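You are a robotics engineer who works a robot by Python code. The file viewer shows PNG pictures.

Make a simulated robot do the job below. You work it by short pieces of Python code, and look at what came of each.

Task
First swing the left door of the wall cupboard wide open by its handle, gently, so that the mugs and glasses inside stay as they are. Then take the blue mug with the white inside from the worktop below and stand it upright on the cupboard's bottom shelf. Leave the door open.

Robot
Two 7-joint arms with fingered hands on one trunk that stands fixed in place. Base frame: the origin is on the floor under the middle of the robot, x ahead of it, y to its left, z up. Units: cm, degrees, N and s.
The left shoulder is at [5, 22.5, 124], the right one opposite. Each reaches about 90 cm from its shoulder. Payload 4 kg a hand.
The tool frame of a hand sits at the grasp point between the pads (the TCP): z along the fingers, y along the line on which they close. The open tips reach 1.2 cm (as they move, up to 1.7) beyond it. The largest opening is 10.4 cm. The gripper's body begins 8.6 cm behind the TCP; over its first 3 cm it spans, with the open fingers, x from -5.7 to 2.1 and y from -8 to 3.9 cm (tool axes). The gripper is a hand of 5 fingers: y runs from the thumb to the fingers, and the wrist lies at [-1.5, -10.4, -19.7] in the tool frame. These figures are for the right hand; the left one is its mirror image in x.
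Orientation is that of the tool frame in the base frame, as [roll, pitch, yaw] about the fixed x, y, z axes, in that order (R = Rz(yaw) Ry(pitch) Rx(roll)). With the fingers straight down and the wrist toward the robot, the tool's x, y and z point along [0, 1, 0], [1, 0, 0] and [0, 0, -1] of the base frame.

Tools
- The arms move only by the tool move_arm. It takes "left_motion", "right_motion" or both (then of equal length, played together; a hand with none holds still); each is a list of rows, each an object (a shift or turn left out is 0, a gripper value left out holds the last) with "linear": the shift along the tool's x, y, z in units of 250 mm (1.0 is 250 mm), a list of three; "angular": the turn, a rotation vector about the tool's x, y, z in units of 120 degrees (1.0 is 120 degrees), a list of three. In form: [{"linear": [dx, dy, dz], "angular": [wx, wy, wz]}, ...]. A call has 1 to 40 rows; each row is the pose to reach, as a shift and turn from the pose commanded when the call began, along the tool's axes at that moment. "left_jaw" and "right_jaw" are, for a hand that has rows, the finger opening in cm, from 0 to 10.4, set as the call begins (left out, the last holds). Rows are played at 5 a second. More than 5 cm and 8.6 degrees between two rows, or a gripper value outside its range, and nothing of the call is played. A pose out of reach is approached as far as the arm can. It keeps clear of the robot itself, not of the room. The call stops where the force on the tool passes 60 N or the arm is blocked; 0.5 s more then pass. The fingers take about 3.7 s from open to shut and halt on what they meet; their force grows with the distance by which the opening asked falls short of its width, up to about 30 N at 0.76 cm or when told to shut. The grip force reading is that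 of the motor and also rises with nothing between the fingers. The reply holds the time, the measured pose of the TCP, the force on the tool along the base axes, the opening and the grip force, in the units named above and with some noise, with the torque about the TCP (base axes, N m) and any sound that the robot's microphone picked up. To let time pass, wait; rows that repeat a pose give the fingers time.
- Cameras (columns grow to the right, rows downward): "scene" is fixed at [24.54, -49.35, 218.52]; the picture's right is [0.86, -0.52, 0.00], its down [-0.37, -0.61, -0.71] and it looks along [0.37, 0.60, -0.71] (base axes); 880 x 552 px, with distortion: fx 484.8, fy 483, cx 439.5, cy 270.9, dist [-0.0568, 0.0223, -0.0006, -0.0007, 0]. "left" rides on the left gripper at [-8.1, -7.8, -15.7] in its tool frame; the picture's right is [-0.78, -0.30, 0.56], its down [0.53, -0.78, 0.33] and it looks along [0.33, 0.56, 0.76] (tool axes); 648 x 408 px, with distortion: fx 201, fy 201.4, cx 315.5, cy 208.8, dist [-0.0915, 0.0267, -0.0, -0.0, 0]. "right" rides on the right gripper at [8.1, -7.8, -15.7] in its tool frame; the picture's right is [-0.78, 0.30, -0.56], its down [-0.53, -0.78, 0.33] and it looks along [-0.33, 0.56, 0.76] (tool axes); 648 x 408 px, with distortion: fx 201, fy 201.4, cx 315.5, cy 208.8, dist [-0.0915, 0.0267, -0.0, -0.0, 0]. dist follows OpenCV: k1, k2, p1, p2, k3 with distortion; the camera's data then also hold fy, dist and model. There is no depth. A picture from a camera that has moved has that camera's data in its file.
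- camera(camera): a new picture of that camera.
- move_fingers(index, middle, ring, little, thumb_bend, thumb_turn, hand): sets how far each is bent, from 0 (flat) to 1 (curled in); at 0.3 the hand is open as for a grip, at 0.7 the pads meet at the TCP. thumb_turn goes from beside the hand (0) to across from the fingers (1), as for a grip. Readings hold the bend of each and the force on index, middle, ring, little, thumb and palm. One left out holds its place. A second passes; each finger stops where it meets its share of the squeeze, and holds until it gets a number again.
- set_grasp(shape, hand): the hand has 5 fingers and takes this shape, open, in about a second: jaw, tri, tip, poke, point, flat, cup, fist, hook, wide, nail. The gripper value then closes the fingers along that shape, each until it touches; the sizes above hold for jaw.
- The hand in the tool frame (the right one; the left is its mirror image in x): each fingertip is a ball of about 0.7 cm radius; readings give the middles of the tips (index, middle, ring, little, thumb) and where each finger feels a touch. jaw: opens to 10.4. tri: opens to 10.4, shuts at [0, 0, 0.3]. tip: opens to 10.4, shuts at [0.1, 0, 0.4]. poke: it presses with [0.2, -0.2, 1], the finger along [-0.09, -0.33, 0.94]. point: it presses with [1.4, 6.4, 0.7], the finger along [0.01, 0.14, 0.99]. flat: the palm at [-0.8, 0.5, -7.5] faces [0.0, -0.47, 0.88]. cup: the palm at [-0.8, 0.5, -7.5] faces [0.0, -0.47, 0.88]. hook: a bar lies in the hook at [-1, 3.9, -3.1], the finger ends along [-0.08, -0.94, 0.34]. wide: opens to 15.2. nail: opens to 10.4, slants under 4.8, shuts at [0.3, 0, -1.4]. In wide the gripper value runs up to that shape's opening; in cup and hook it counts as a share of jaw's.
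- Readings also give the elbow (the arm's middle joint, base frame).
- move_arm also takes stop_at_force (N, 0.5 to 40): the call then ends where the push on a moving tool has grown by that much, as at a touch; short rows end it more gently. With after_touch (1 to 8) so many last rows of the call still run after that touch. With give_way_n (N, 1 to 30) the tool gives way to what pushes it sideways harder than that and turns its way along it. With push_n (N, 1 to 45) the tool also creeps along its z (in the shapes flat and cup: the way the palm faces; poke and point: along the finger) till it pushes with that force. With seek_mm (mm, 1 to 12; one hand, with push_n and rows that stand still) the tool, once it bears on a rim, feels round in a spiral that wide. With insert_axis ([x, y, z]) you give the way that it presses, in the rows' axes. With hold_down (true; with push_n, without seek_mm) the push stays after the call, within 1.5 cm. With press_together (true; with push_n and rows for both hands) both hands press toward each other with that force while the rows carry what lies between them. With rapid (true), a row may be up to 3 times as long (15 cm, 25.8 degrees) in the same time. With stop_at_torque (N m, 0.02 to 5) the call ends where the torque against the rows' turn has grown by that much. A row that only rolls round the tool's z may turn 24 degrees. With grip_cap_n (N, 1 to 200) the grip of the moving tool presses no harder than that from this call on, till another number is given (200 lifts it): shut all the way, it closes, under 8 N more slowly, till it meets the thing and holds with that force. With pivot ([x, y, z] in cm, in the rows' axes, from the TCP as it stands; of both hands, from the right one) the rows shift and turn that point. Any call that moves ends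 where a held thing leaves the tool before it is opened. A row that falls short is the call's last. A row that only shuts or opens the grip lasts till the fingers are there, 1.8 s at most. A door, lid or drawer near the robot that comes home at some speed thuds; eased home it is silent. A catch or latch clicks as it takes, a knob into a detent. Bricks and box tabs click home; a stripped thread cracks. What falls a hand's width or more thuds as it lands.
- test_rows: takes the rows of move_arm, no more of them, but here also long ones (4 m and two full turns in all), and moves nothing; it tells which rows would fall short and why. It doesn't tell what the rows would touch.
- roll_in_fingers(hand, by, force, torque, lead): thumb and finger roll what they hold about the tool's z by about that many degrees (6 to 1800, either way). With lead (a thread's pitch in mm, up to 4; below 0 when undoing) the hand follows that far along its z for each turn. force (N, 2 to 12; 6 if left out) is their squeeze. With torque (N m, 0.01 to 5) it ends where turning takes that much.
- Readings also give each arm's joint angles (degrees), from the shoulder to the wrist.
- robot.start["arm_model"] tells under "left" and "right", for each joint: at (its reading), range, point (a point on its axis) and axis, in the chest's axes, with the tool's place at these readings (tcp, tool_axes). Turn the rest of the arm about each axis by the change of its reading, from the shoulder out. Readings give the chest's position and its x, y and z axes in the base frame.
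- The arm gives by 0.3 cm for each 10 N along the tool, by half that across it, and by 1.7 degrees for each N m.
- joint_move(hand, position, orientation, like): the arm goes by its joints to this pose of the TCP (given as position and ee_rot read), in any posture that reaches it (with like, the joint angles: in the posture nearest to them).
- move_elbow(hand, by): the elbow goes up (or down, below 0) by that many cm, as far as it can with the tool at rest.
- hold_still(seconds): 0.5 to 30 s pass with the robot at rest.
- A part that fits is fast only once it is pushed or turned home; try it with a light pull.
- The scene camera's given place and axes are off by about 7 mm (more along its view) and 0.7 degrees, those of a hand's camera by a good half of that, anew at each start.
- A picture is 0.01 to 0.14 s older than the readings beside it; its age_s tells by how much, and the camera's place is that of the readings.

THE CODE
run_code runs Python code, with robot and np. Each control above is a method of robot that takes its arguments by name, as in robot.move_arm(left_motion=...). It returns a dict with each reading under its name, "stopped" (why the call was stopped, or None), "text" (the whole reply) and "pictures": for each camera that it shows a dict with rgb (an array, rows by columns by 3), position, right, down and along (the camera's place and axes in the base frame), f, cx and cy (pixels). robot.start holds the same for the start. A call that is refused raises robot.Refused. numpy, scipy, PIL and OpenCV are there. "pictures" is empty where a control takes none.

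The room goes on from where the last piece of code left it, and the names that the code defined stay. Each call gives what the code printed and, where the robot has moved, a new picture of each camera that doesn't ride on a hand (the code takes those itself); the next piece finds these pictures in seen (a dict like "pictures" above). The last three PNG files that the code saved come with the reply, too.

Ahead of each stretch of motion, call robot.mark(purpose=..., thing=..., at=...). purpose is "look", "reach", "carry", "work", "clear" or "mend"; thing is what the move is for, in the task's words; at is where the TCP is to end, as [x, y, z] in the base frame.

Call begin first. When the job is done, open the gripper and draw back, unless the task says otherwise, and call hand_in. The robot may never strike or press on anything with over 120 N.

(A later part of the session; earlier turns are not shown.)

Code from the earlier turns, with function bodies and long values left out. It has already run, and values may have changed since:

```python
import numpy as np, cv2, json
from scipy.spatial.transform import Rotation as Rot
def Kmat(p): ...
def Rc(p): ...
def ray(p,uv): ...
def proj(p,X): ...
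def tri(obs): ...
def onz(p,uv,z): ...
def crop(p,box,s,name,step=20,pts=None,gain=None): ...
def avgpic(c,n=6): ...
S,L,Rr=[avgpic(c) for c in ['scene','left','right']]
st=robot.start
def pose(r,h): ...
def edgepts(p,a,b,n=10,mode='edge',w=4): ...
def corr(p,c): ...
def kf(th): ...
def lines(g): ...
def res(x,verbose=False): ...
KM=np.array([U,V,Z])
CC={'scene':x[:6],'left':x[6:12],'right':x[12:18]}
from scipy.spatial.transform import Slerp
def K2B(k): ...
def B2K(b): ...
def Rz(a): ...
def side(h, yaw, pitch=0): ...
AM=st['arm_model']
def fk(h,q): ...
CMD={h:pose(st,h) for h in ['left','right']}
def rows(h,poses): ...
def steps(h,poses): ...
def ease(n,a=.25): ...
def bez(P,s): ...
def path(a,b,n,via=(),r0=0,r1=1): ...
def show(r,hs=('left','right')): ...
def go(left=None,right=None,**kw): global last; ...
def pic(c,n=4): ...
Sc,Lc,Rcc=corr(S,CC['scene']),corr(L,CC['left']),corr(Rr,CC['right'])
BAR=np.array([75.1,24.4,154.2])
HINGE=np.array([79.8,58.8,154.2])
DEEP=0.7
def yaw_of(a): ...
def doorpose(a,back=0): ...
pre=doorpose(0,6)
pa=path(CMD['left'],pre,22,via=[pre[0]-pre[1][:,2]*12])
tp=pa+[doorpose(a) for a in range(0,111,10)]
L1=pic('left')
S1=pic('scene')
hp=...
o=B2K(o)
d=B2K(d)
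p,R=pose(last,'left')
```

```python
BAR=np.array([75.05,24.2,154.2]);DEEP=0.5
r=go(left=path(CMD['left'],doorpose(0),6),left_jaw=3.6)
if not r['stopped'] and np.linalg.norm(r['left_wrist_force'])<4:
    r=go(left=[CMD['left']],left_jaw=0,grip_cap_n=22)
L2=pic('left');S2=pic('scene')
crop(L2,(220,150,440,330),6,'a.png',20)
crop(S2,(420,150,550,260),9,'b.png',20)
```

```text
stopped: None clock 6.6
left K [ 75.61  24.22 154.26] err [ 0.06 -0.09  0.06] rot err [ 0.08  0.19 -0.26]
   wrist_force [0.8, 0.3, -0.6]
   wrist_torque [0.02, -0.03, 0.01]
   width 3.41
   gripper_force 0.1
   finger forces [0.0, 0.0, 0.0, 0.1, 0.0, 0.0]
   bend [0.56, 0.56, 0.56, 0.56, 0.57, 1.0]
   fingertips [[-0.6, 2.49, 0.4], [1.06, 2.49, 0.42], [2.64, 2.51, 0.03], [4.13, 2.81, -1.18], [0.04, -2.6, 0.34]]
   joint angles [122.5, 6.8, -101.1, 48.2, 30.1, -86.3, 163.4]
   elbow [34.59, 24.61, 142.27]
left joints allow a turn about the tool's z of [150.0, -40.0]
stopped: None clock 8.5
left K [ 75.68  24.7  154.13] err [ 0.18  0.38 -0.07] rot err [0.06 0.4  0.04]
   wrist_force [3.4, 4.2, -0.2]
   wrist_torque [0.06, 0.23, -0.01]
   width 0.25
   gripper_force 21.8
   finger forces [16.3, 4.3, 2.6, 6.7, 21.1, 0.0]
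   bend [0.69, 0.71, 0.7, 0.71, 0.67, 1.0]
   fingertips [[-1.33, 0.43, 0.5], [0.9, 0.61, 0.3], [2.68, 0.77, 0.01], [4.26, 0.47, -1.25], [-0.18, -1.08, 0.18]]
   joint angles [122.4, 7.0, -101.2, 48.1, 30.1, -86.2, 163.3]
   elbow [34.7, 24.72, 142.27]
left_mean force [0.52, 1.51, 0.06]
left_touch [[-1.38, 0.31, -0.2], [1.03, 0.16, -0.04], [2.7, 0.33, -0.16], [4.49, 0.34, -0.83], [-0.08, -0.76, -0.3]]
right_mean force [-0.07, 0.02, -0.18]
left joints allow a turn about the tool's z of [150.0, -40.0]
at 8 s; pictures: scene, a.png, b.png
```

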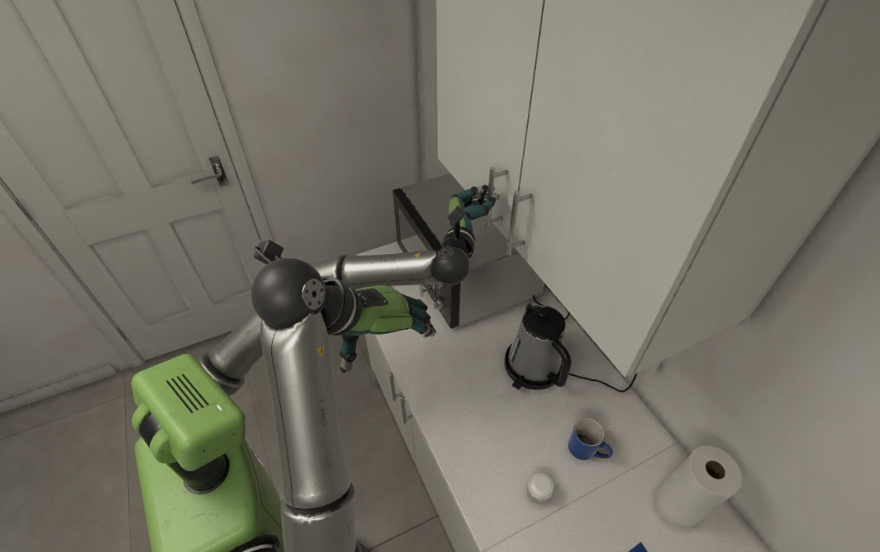

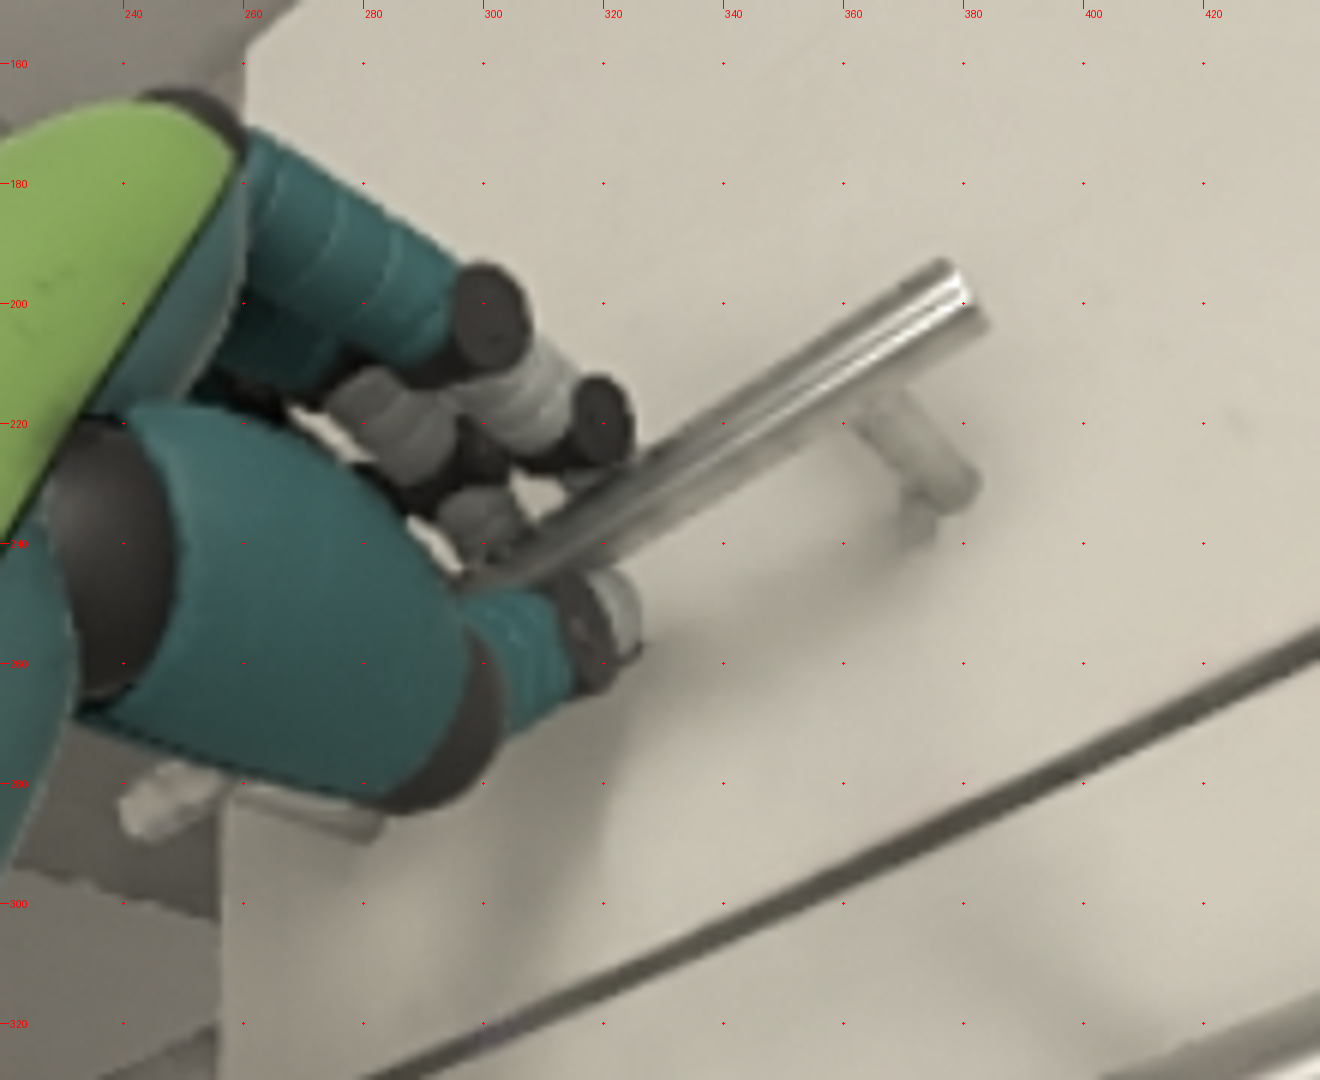

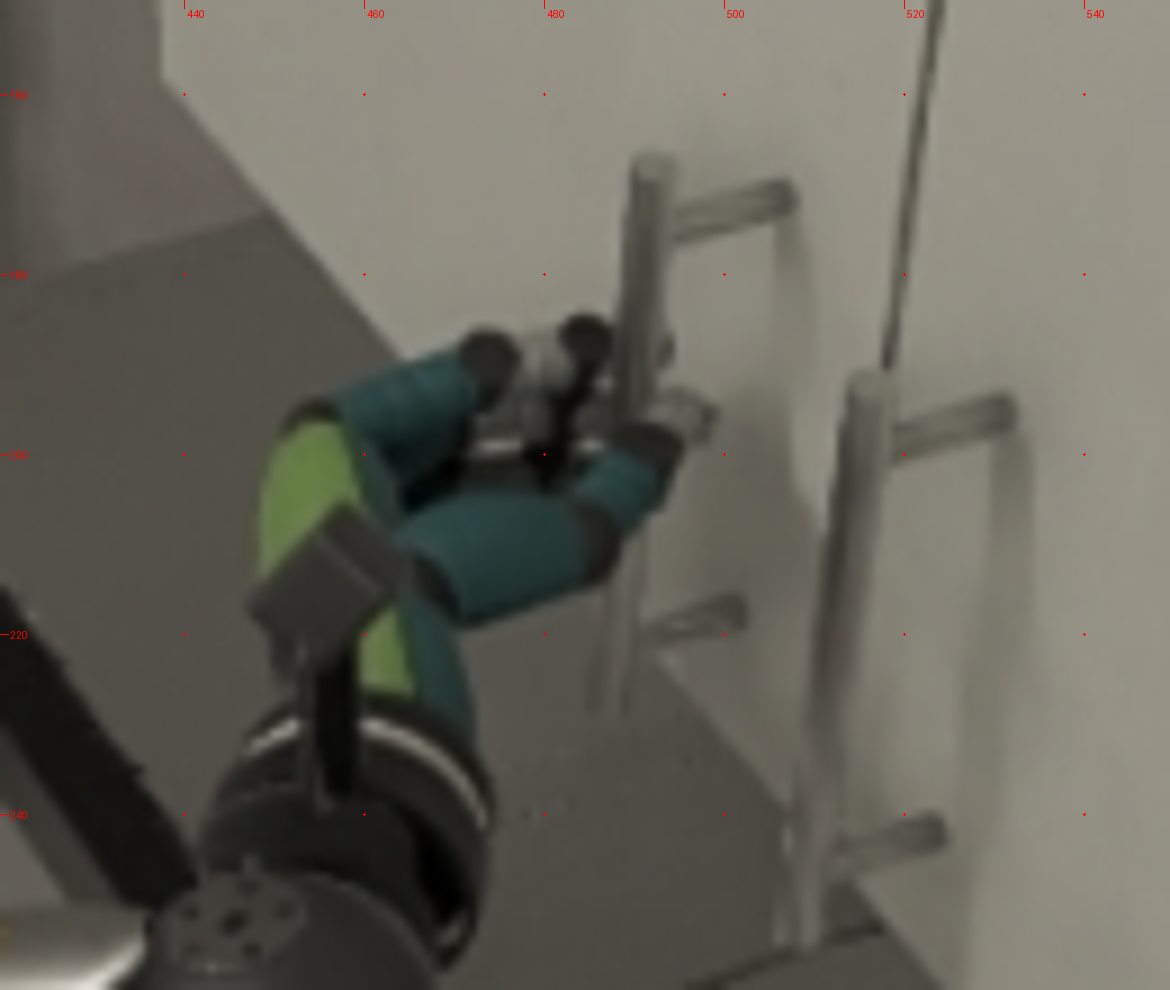

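```python
robot.mark(purpose='work',thing='left cupboard door',at=doorpose(100)[0].round(1).tolist())
BAR=np.array([75.1,24.4,154.2])
r=go(left=[doorpose(20*s) for s in ease(15,.35)])
L3=pic('left');S3=pic('scene');R3=pic('right')
def doorpts(a,H=None):
    H=HINGE if H is None else H
    q=[[78.9,v,z] for v in (19.9,59.2) for z in (142.4,155,170,185)]+[[78.9,v,142.4] for v in (30,40,50)]+[[75.05,24.25,161.5],[75.05,24.25,144.7]]
    return np.array([K2B(H+Rz(-a)@(np.array(k)-H)) for k in q])
crop(L3,(0,0,648,408),2,'a.png',50,proj(L3,doorpts(20)))
crop(S3,(360,0,600,280),4,'b.png',20,proj(S3,doorpts(20)))
```

```text
stopped: None clock 11.8
left K [ 64.05  28.31 154.02] err [-0.04  0.24 -0.18] rot err [0.25 0.43 0.14]
   wrist_force [0.4, -0.5, -1.1]
   wrist_torque [0.12, 0.25, -0.02]
   width 0.18
   gripper_force 21.8
   finger forces [13.3, 1.5, 2.1, 6.6, 18.8, 0.1]
   bend [0.71, 0.71, 0.7, 0.71, 0.67, 1.0]
   fingertips [[-0.82, 0.27, 0.32], [1.07, 0.45, 0.09], [2.71, 0.68, -0.13], [4.14, 0.56, -1.32], [-0.1, -0.9, 0.29]]
   joint angles [123.8, 33.8, -87.9, 90.9, 28.4, -94.2, 160.1]
   elbow [30.07, 40.56, 140.65]
left_touch [[-1.01, 0.33, -0.48], [1.04, 0.11, -0.25], [2.7, 0.27, -0.37], [4.15, 0.27, -1.03], [-0.12, -0.64, -0.51]]
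left joints allow a turn about the tool's z of [140.0, -60.0]
at 12 s; pictures: scene, a.png, b.png
```

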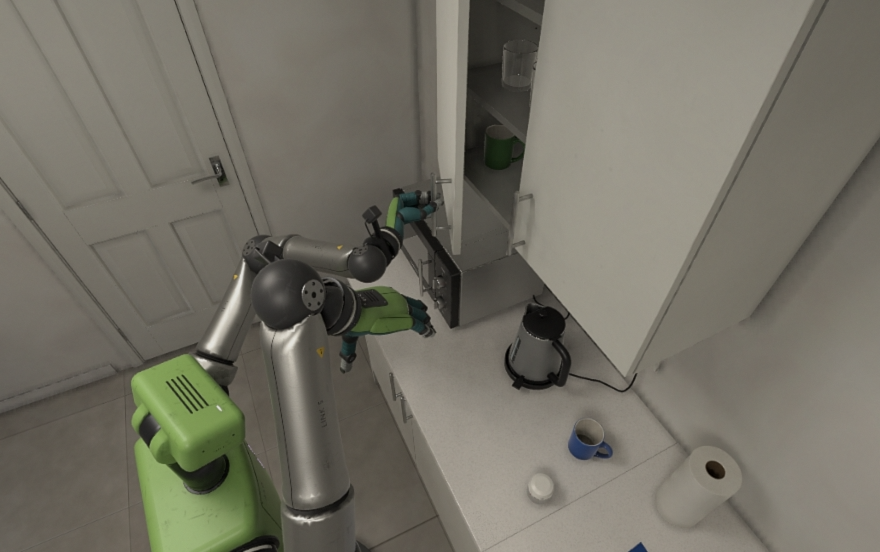

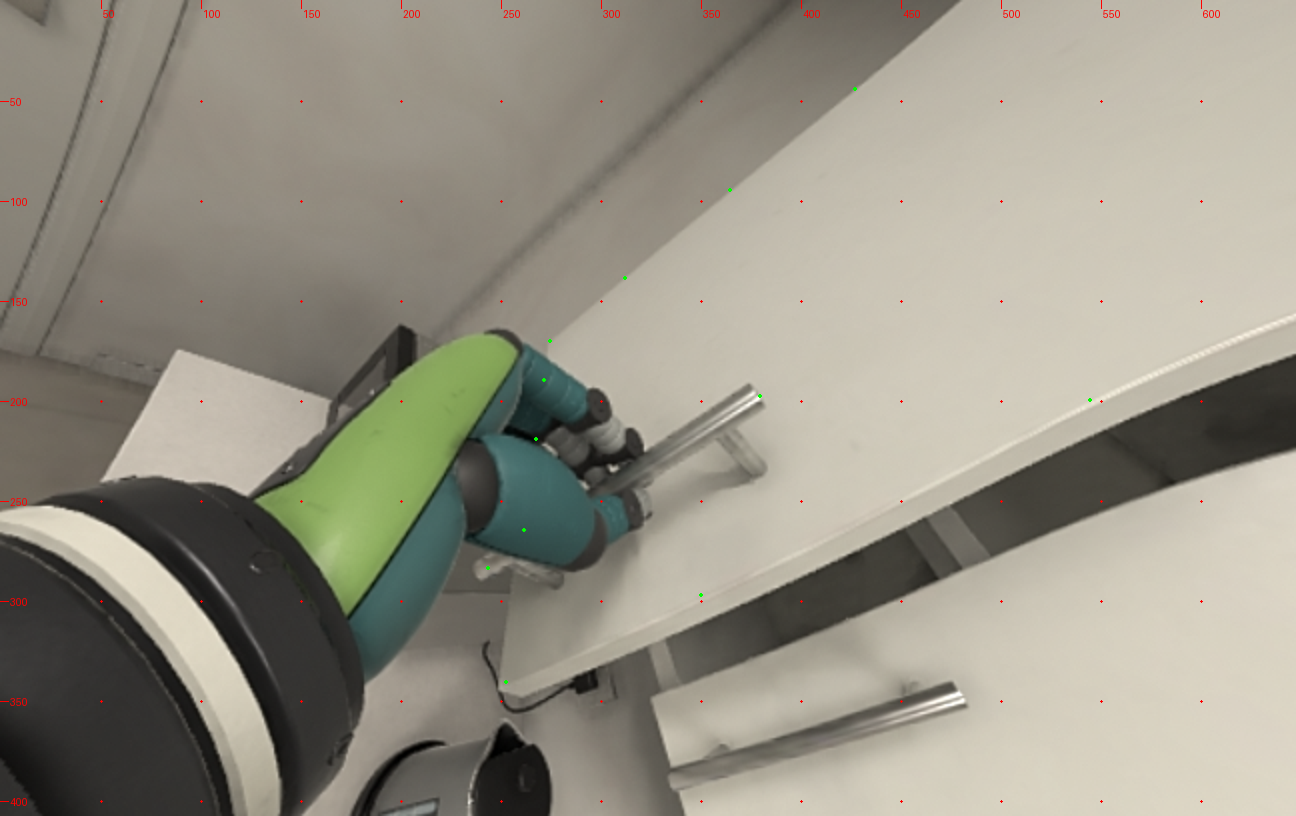

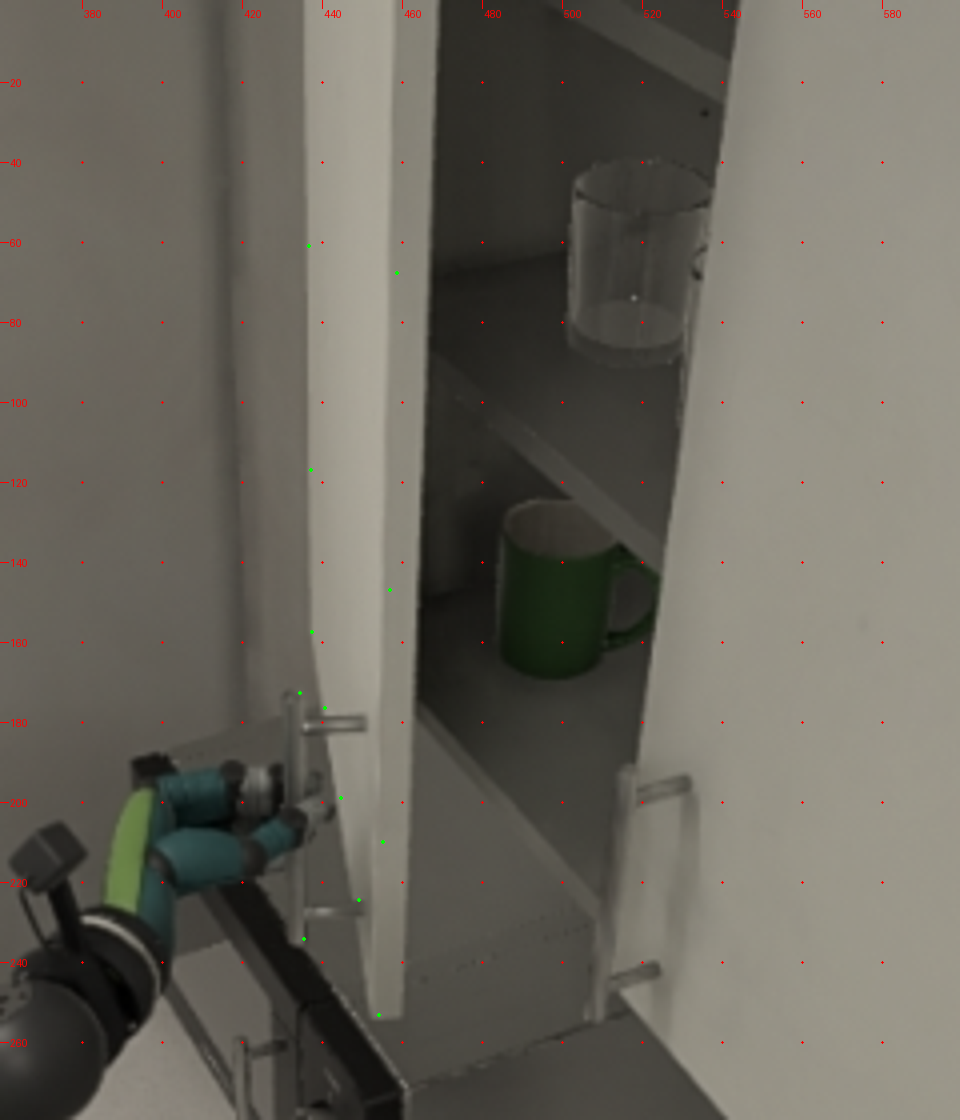

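```python
def vplane(p,q):
    # mean heading (kitchen frame) of rays through pixels q, and camera place
    a=[np.arctan2(*B2K(ray(p,uv)[1])[[1,0]]) for uv in q];return B2K(p['position'])[:2],np.median(a),np.degrees(np.std(a))
def vtri(obs):
    A=[];b=[]
    for p,q in obs:
        o,a,s=vplane(p,q);n=np.array([-np.sin(a),np.cos(a)]);A.append(n);b.append(n@o)
    return np.linalg.lstsq(np.array(A),np.array(b),rcond=None)[0]
print('hinge edge 0',vtri([(S1,edgepts(S1,(436.5,4),(437.5,153))),(L1,edgepts(L1,(282,163),(430,43)))]))
print('hinge edge 20',vtri([(S3,edgepts(S3,(436,4),(437,153))),(L3,edgepts(L3,(280,165),(470,8)))]))
print('bar 0',vtri([(S1,[(492.6,168)]),(L1,[(396.3,220.6)])]))
print('bar 20',vtri([(S3,[(432.8,173)]),(L3,[(378.3,197)])]), HINGE+Rz(-20.6)@(np.array([75.05,24.25,154.2])-HINGE))
print('free 20',vtri([(S3,edgepts(S3,(458,4),(453.5,235),w=3)),(L3,edgepts(L3,(260,341),(350,300),w=3))]),HINGE+Rz(-20.6)@(np.array([78.9,19.9,154.2])-HINGE))
crop(R3,(0,0,648,408),2,'a.png',50,proj(R3,doorpts(20.6)))
```

```text
hinge edge 0 [68.25 36.71]
hinge edge 20 [78.55 58.65]
bar 0 [74.93 24.14]
bar 20 [63.03 27.79] [ 63.2   28.13 154.2 ]
free 20 [65.08 22.23] [ 65.27  22.7  154.2 ]
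at 12 s; pictures: a.png
```

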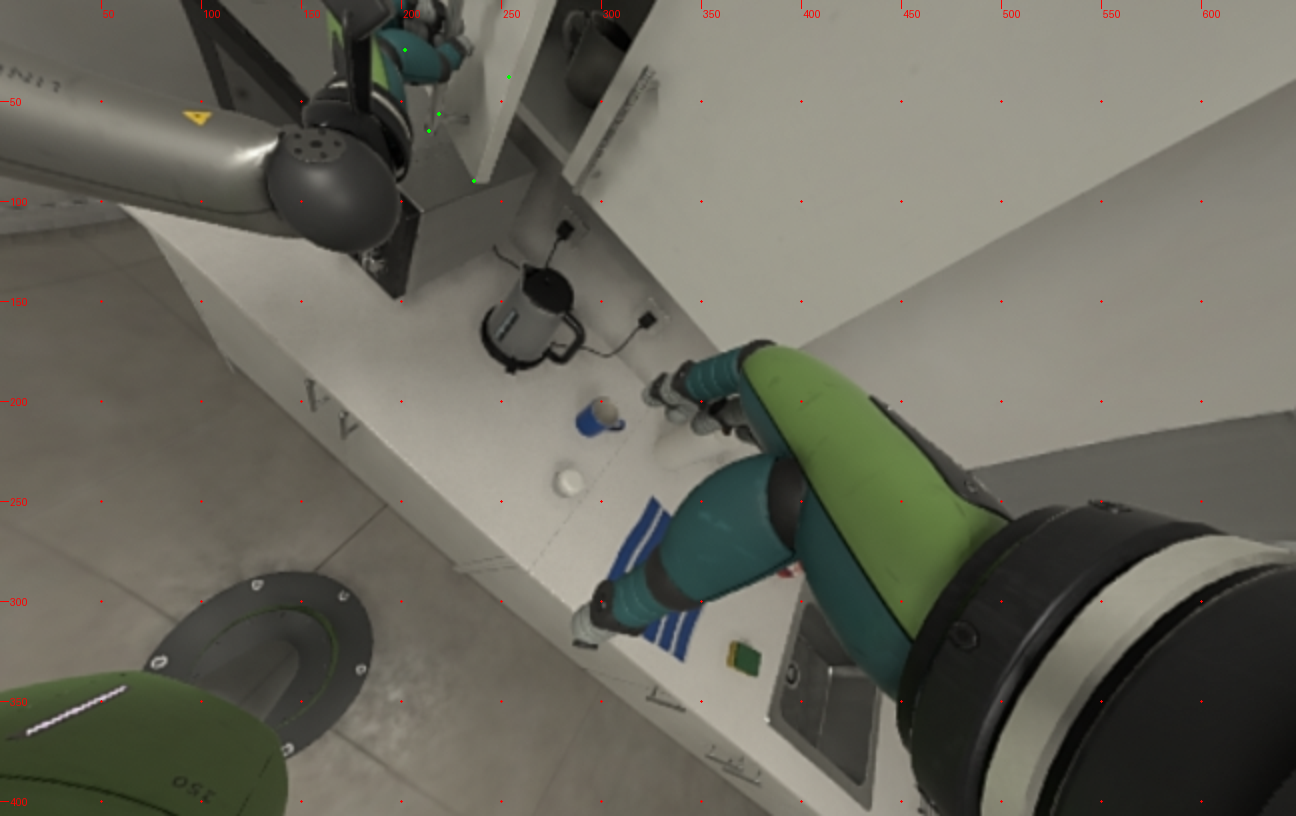

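```python
b20=HINGE+Rz(-20)@(BAR-HINGE)
HINGE=np.array([79.15,59.0,154.2]);BAR=HINGE+Rz(20)@(b20-HINGE);print(BAR)
r=go(left=[doorpose(20+45*s) for s in ease(19,.25)])
L4=pic('left',8);S4=pic('scene',8);R4=pic('right',8)
crop(L4,(0,0,648,408),2,'a.png',50,proj(L4,doorpts(65.6)))
crop(S4,(260,0,600,280),4,'b.png',20,proj(S4,doorpts(65.6)))
crop(R4,(120,0,360,130),6,'c.png',20)
```

```text
[ 75.13  24.63 154.2 ]
stopped: None clock 16.1
left K [ 46.83  48.   153.89] err [ 0.09  0.1  -0.31] rot err [ 0.24  0.19 -0.16]
   wrist_force [1.5, -0.1, 0.4]
   wrist_torque [0.12, -0.09, -0.05]
   width 0.0
   gripper_force 22.3
   finger forces [11.9, 0.0, 0.5, 5.9, 19.6, 0.1]
   bend [0.7, 0.73, 0.71, 0.71, 0.68, 1.0]
   fingertips [[-0.85, 0.14, 0.44], [0.96, -0.07, 0.16], [2.7, 0.39, -0.23], [4.29, 0.85, -1.32], [-0.2, -0.7, 0.23]]
   joint angles [124.1, 83.1, -72.3, 106.8, 67.3, -57.9, 120.2]
   elbow [9.74, 57.14, 128.06]
left_touch [[-0.97, 0.48, -1.06], None, [2.66, 0.03, -0.68], [4.17, 0.34, -1.35], [-0.2, -0.57, -0.77]]
left joints allow a turn about the tool's z of [60.0, -100.0]
at 16 s; pictures: scene, a.png, b.png, c.png
```

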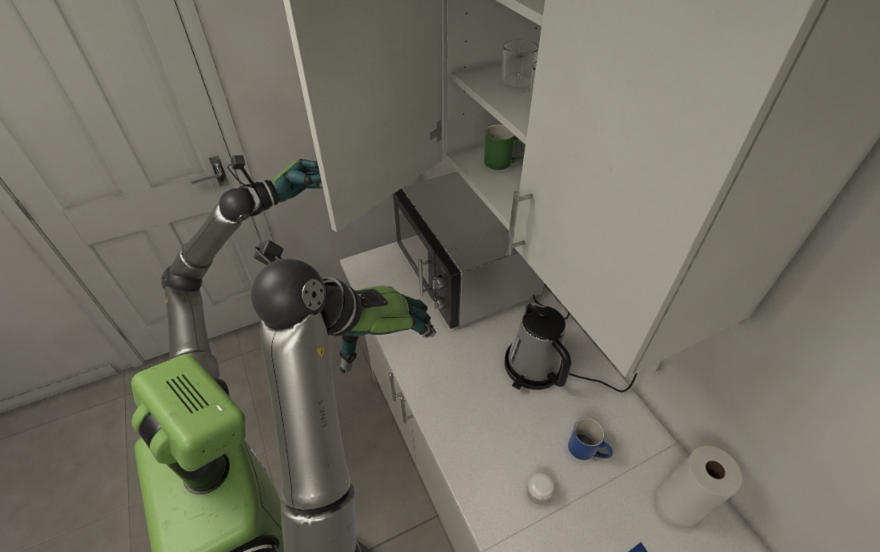

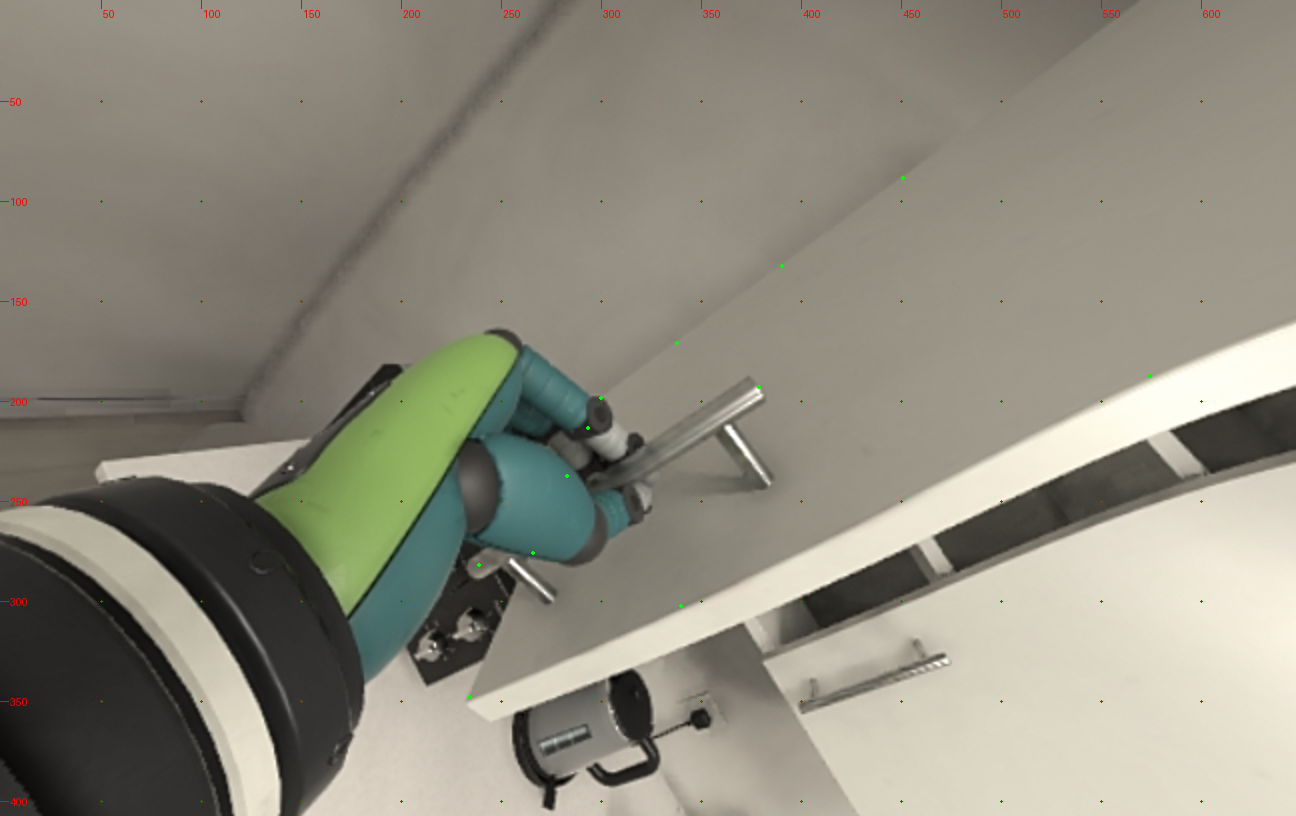

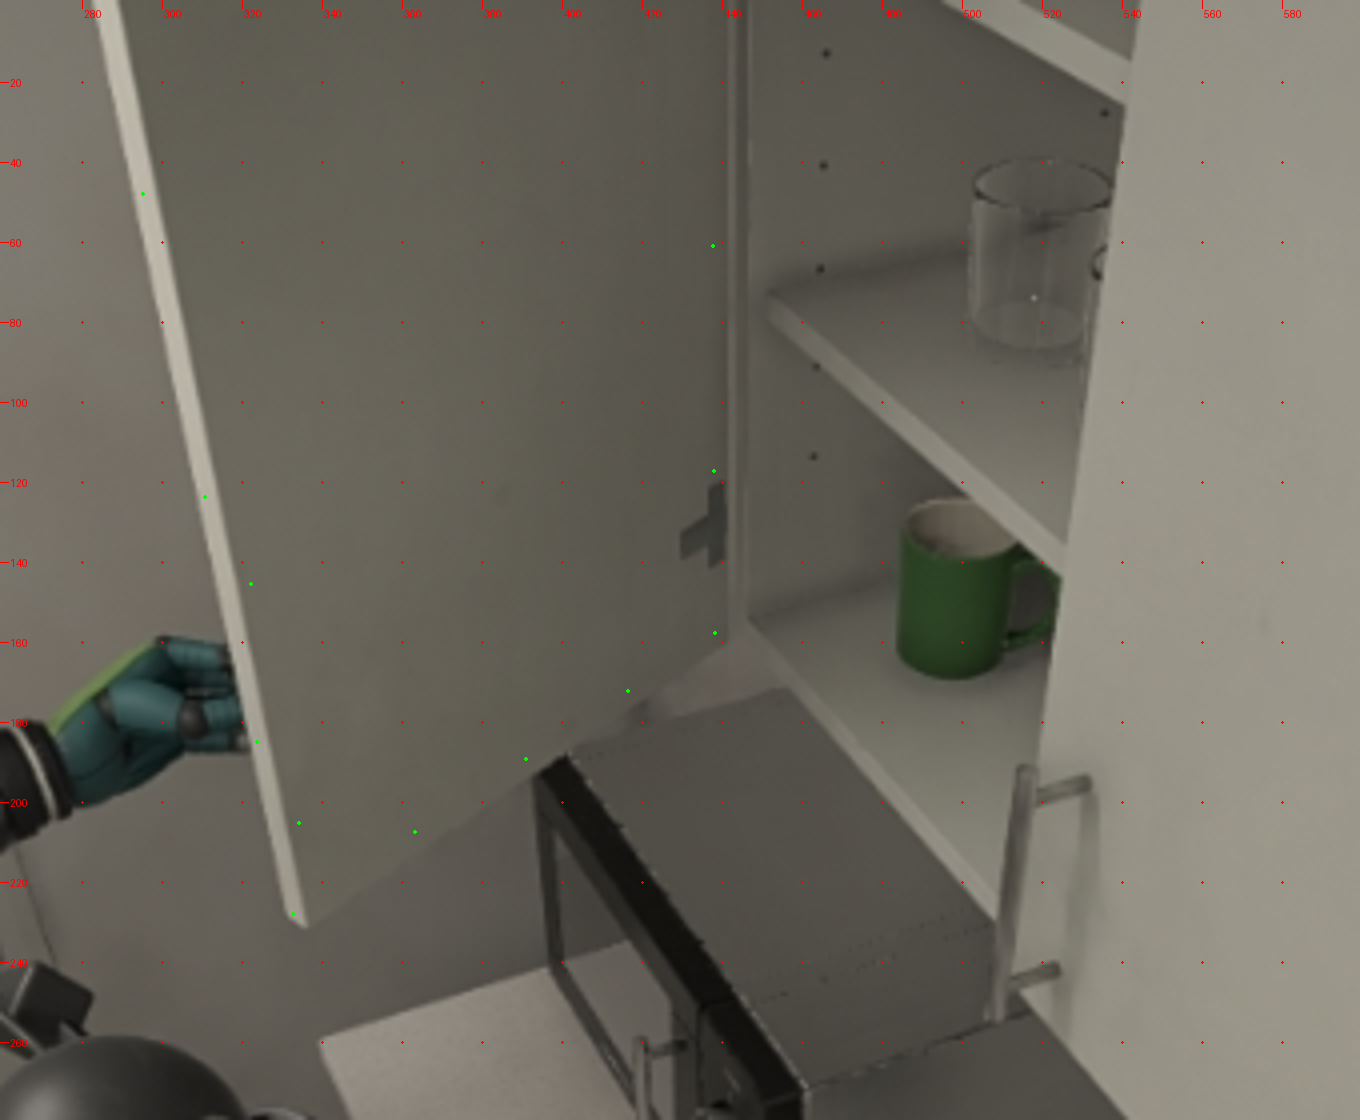

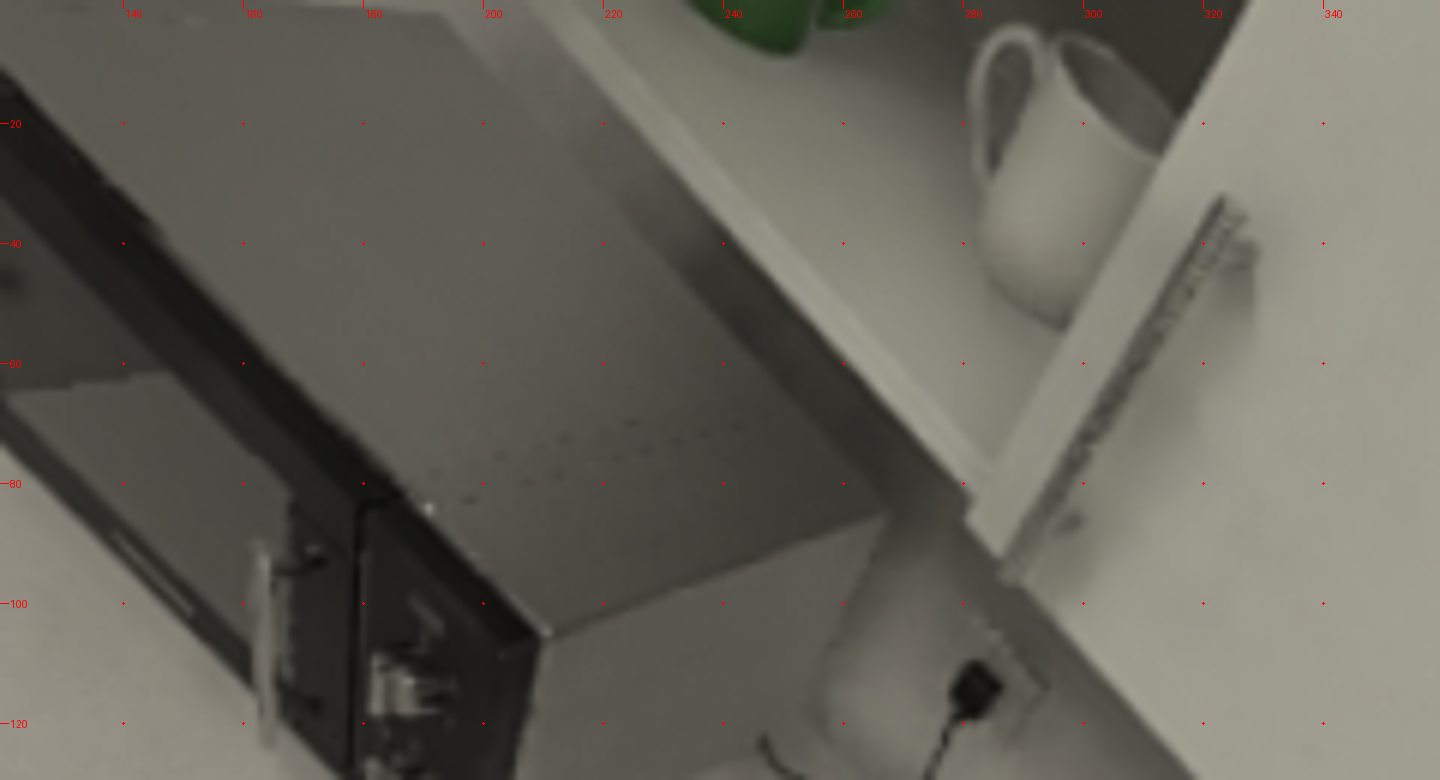

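```python
ps=[doorpose(65+35*s) for s in np.linspace(0,1,13)[1:]]
t=robot.test_rows(left_motion=rows('left',ps))['text'];print(t)
if t.startswith('every'):
    r=go(left=ps,stop_at_force=9)
    print(r['text'][:300])
L5=pic('left',4);S5=pic('scene',8);R5=pic('right',8)
crop(L5,(0,0,648,408),2,'a.png',50,proj(L5,doorpts(101)))
crop(S5,(160,0,600,280),3,'b.png',20,proj(S5,doorpts(101)))
```

```text
every row is in reach
left fingertips at the last pose, as now bent (base frame): [[52.6, 64.0, 155.0], [52.2, 64.1, 153.1], [52.5, 64.6, 151.4], [52.2, 65.7, 149.9], [51.8, 63.6, 154.3]]
stopped: None clock 25.0
left K [ 46.39  68.36 154.11] err [ 0.05 -0.19 -0.09] rot err [ 0.46 -0.19 -0.16]
   wrist_force [2.2, -2.0, 3.2]
   wrist_torque [0.19, -0.17, -0.04]
   width 0.0
   gripper_force 21.5
   finger forces [10.9, 0.0, 0.0, 7.4, 22.8, 0.0]
   bend [0.7, 0.73, 0.72, 0.7, 0.71, 1.0]
   fingertips [[-0.5, 0.23, 0.43], [1.07, -0.23, -0.01], [2.72, 0.2, -0.2], [4.32, 0.61, -1.18], [0.15, -0.69, 0.27]]
   joint angles [126.0, 71.3, -71.0, 39.9, 121.8, -69.6, 43.3]
   elbow [15.39, 55.23, 132.12]
left_touch [[-0.69, 0.25, -1.39], None, None, [4.43, 0.28, -1.24], [0.01, -0.7, -0.78]]
left joints allow a turn about the tool's z of [60.0, -20.0]
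clock: 25.0
left_position: [52.33, 63.93, 154.11]
left_ee_rot: [123.3, 89.5, 68.0]
left_wrist_force: [2.2, -2.0, 3.2]
left_wrist_torque: [0.19, -0.17, -0.04]
left_width: 0.0
left_gripper_force: 21.5
left_shape: jaw
left_bend: [0.7, 0.73, 0.72, 0.7, 0.71, 1.0]
left_finger forces: [10.9, 0.0, 0.0, 7.4
at 25 s; pictures: scene, a.png, b.png
```

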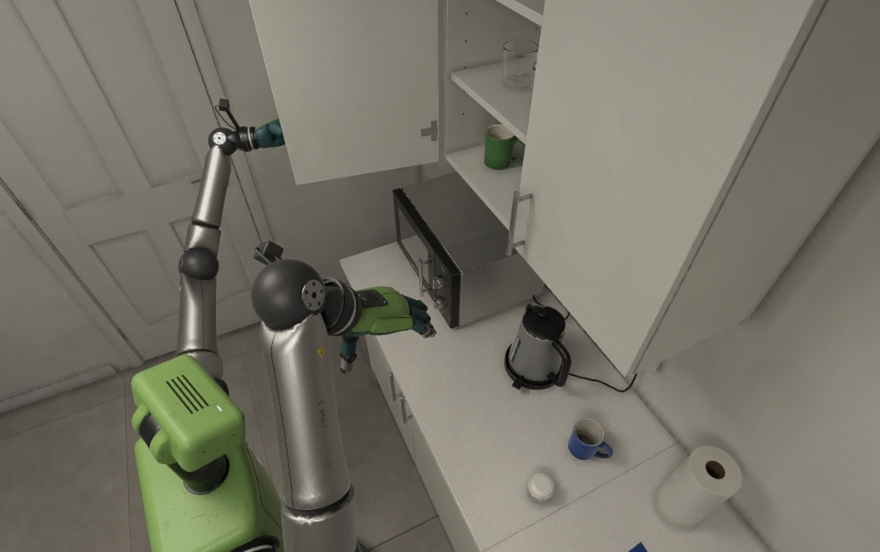

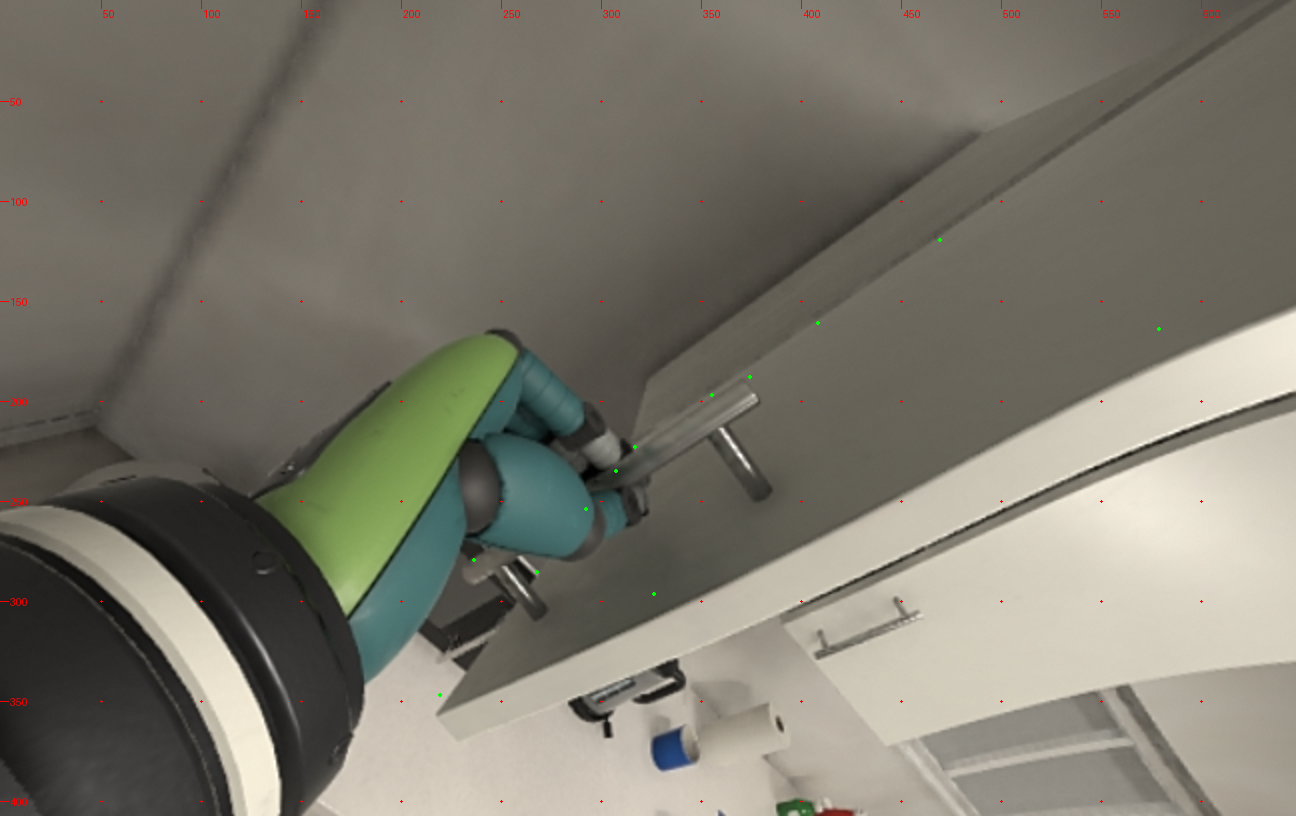

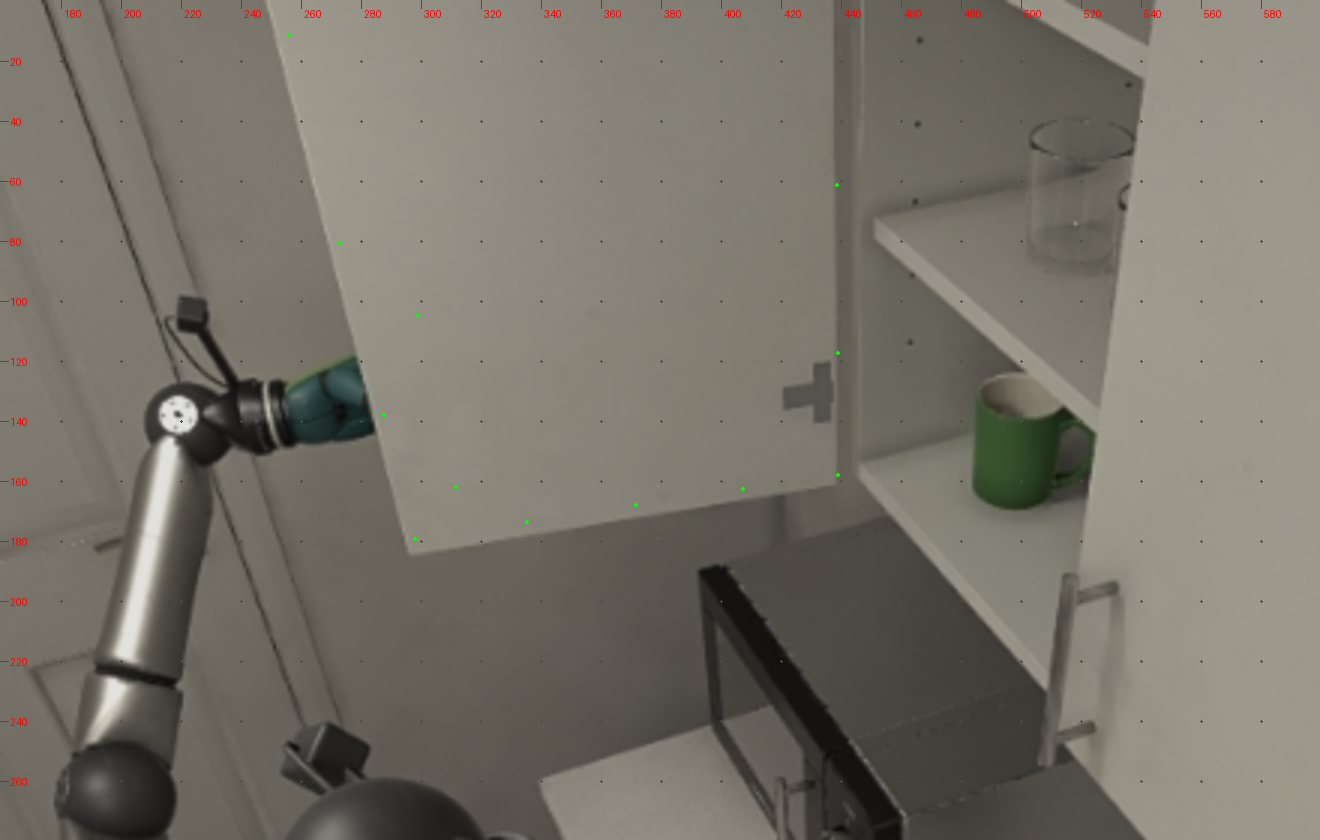

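```python
crop(S5,(430,50,550,250),6,'a.png',10,gain=1)
crop(R5,(190,0,340,100),8,'b.png',10,gain=1)
crop(S5,(560,410,620,470),16,'c.png',5,gain=1)
```

```text
at 25 s; pictures: a.png, b.png, c.png
```

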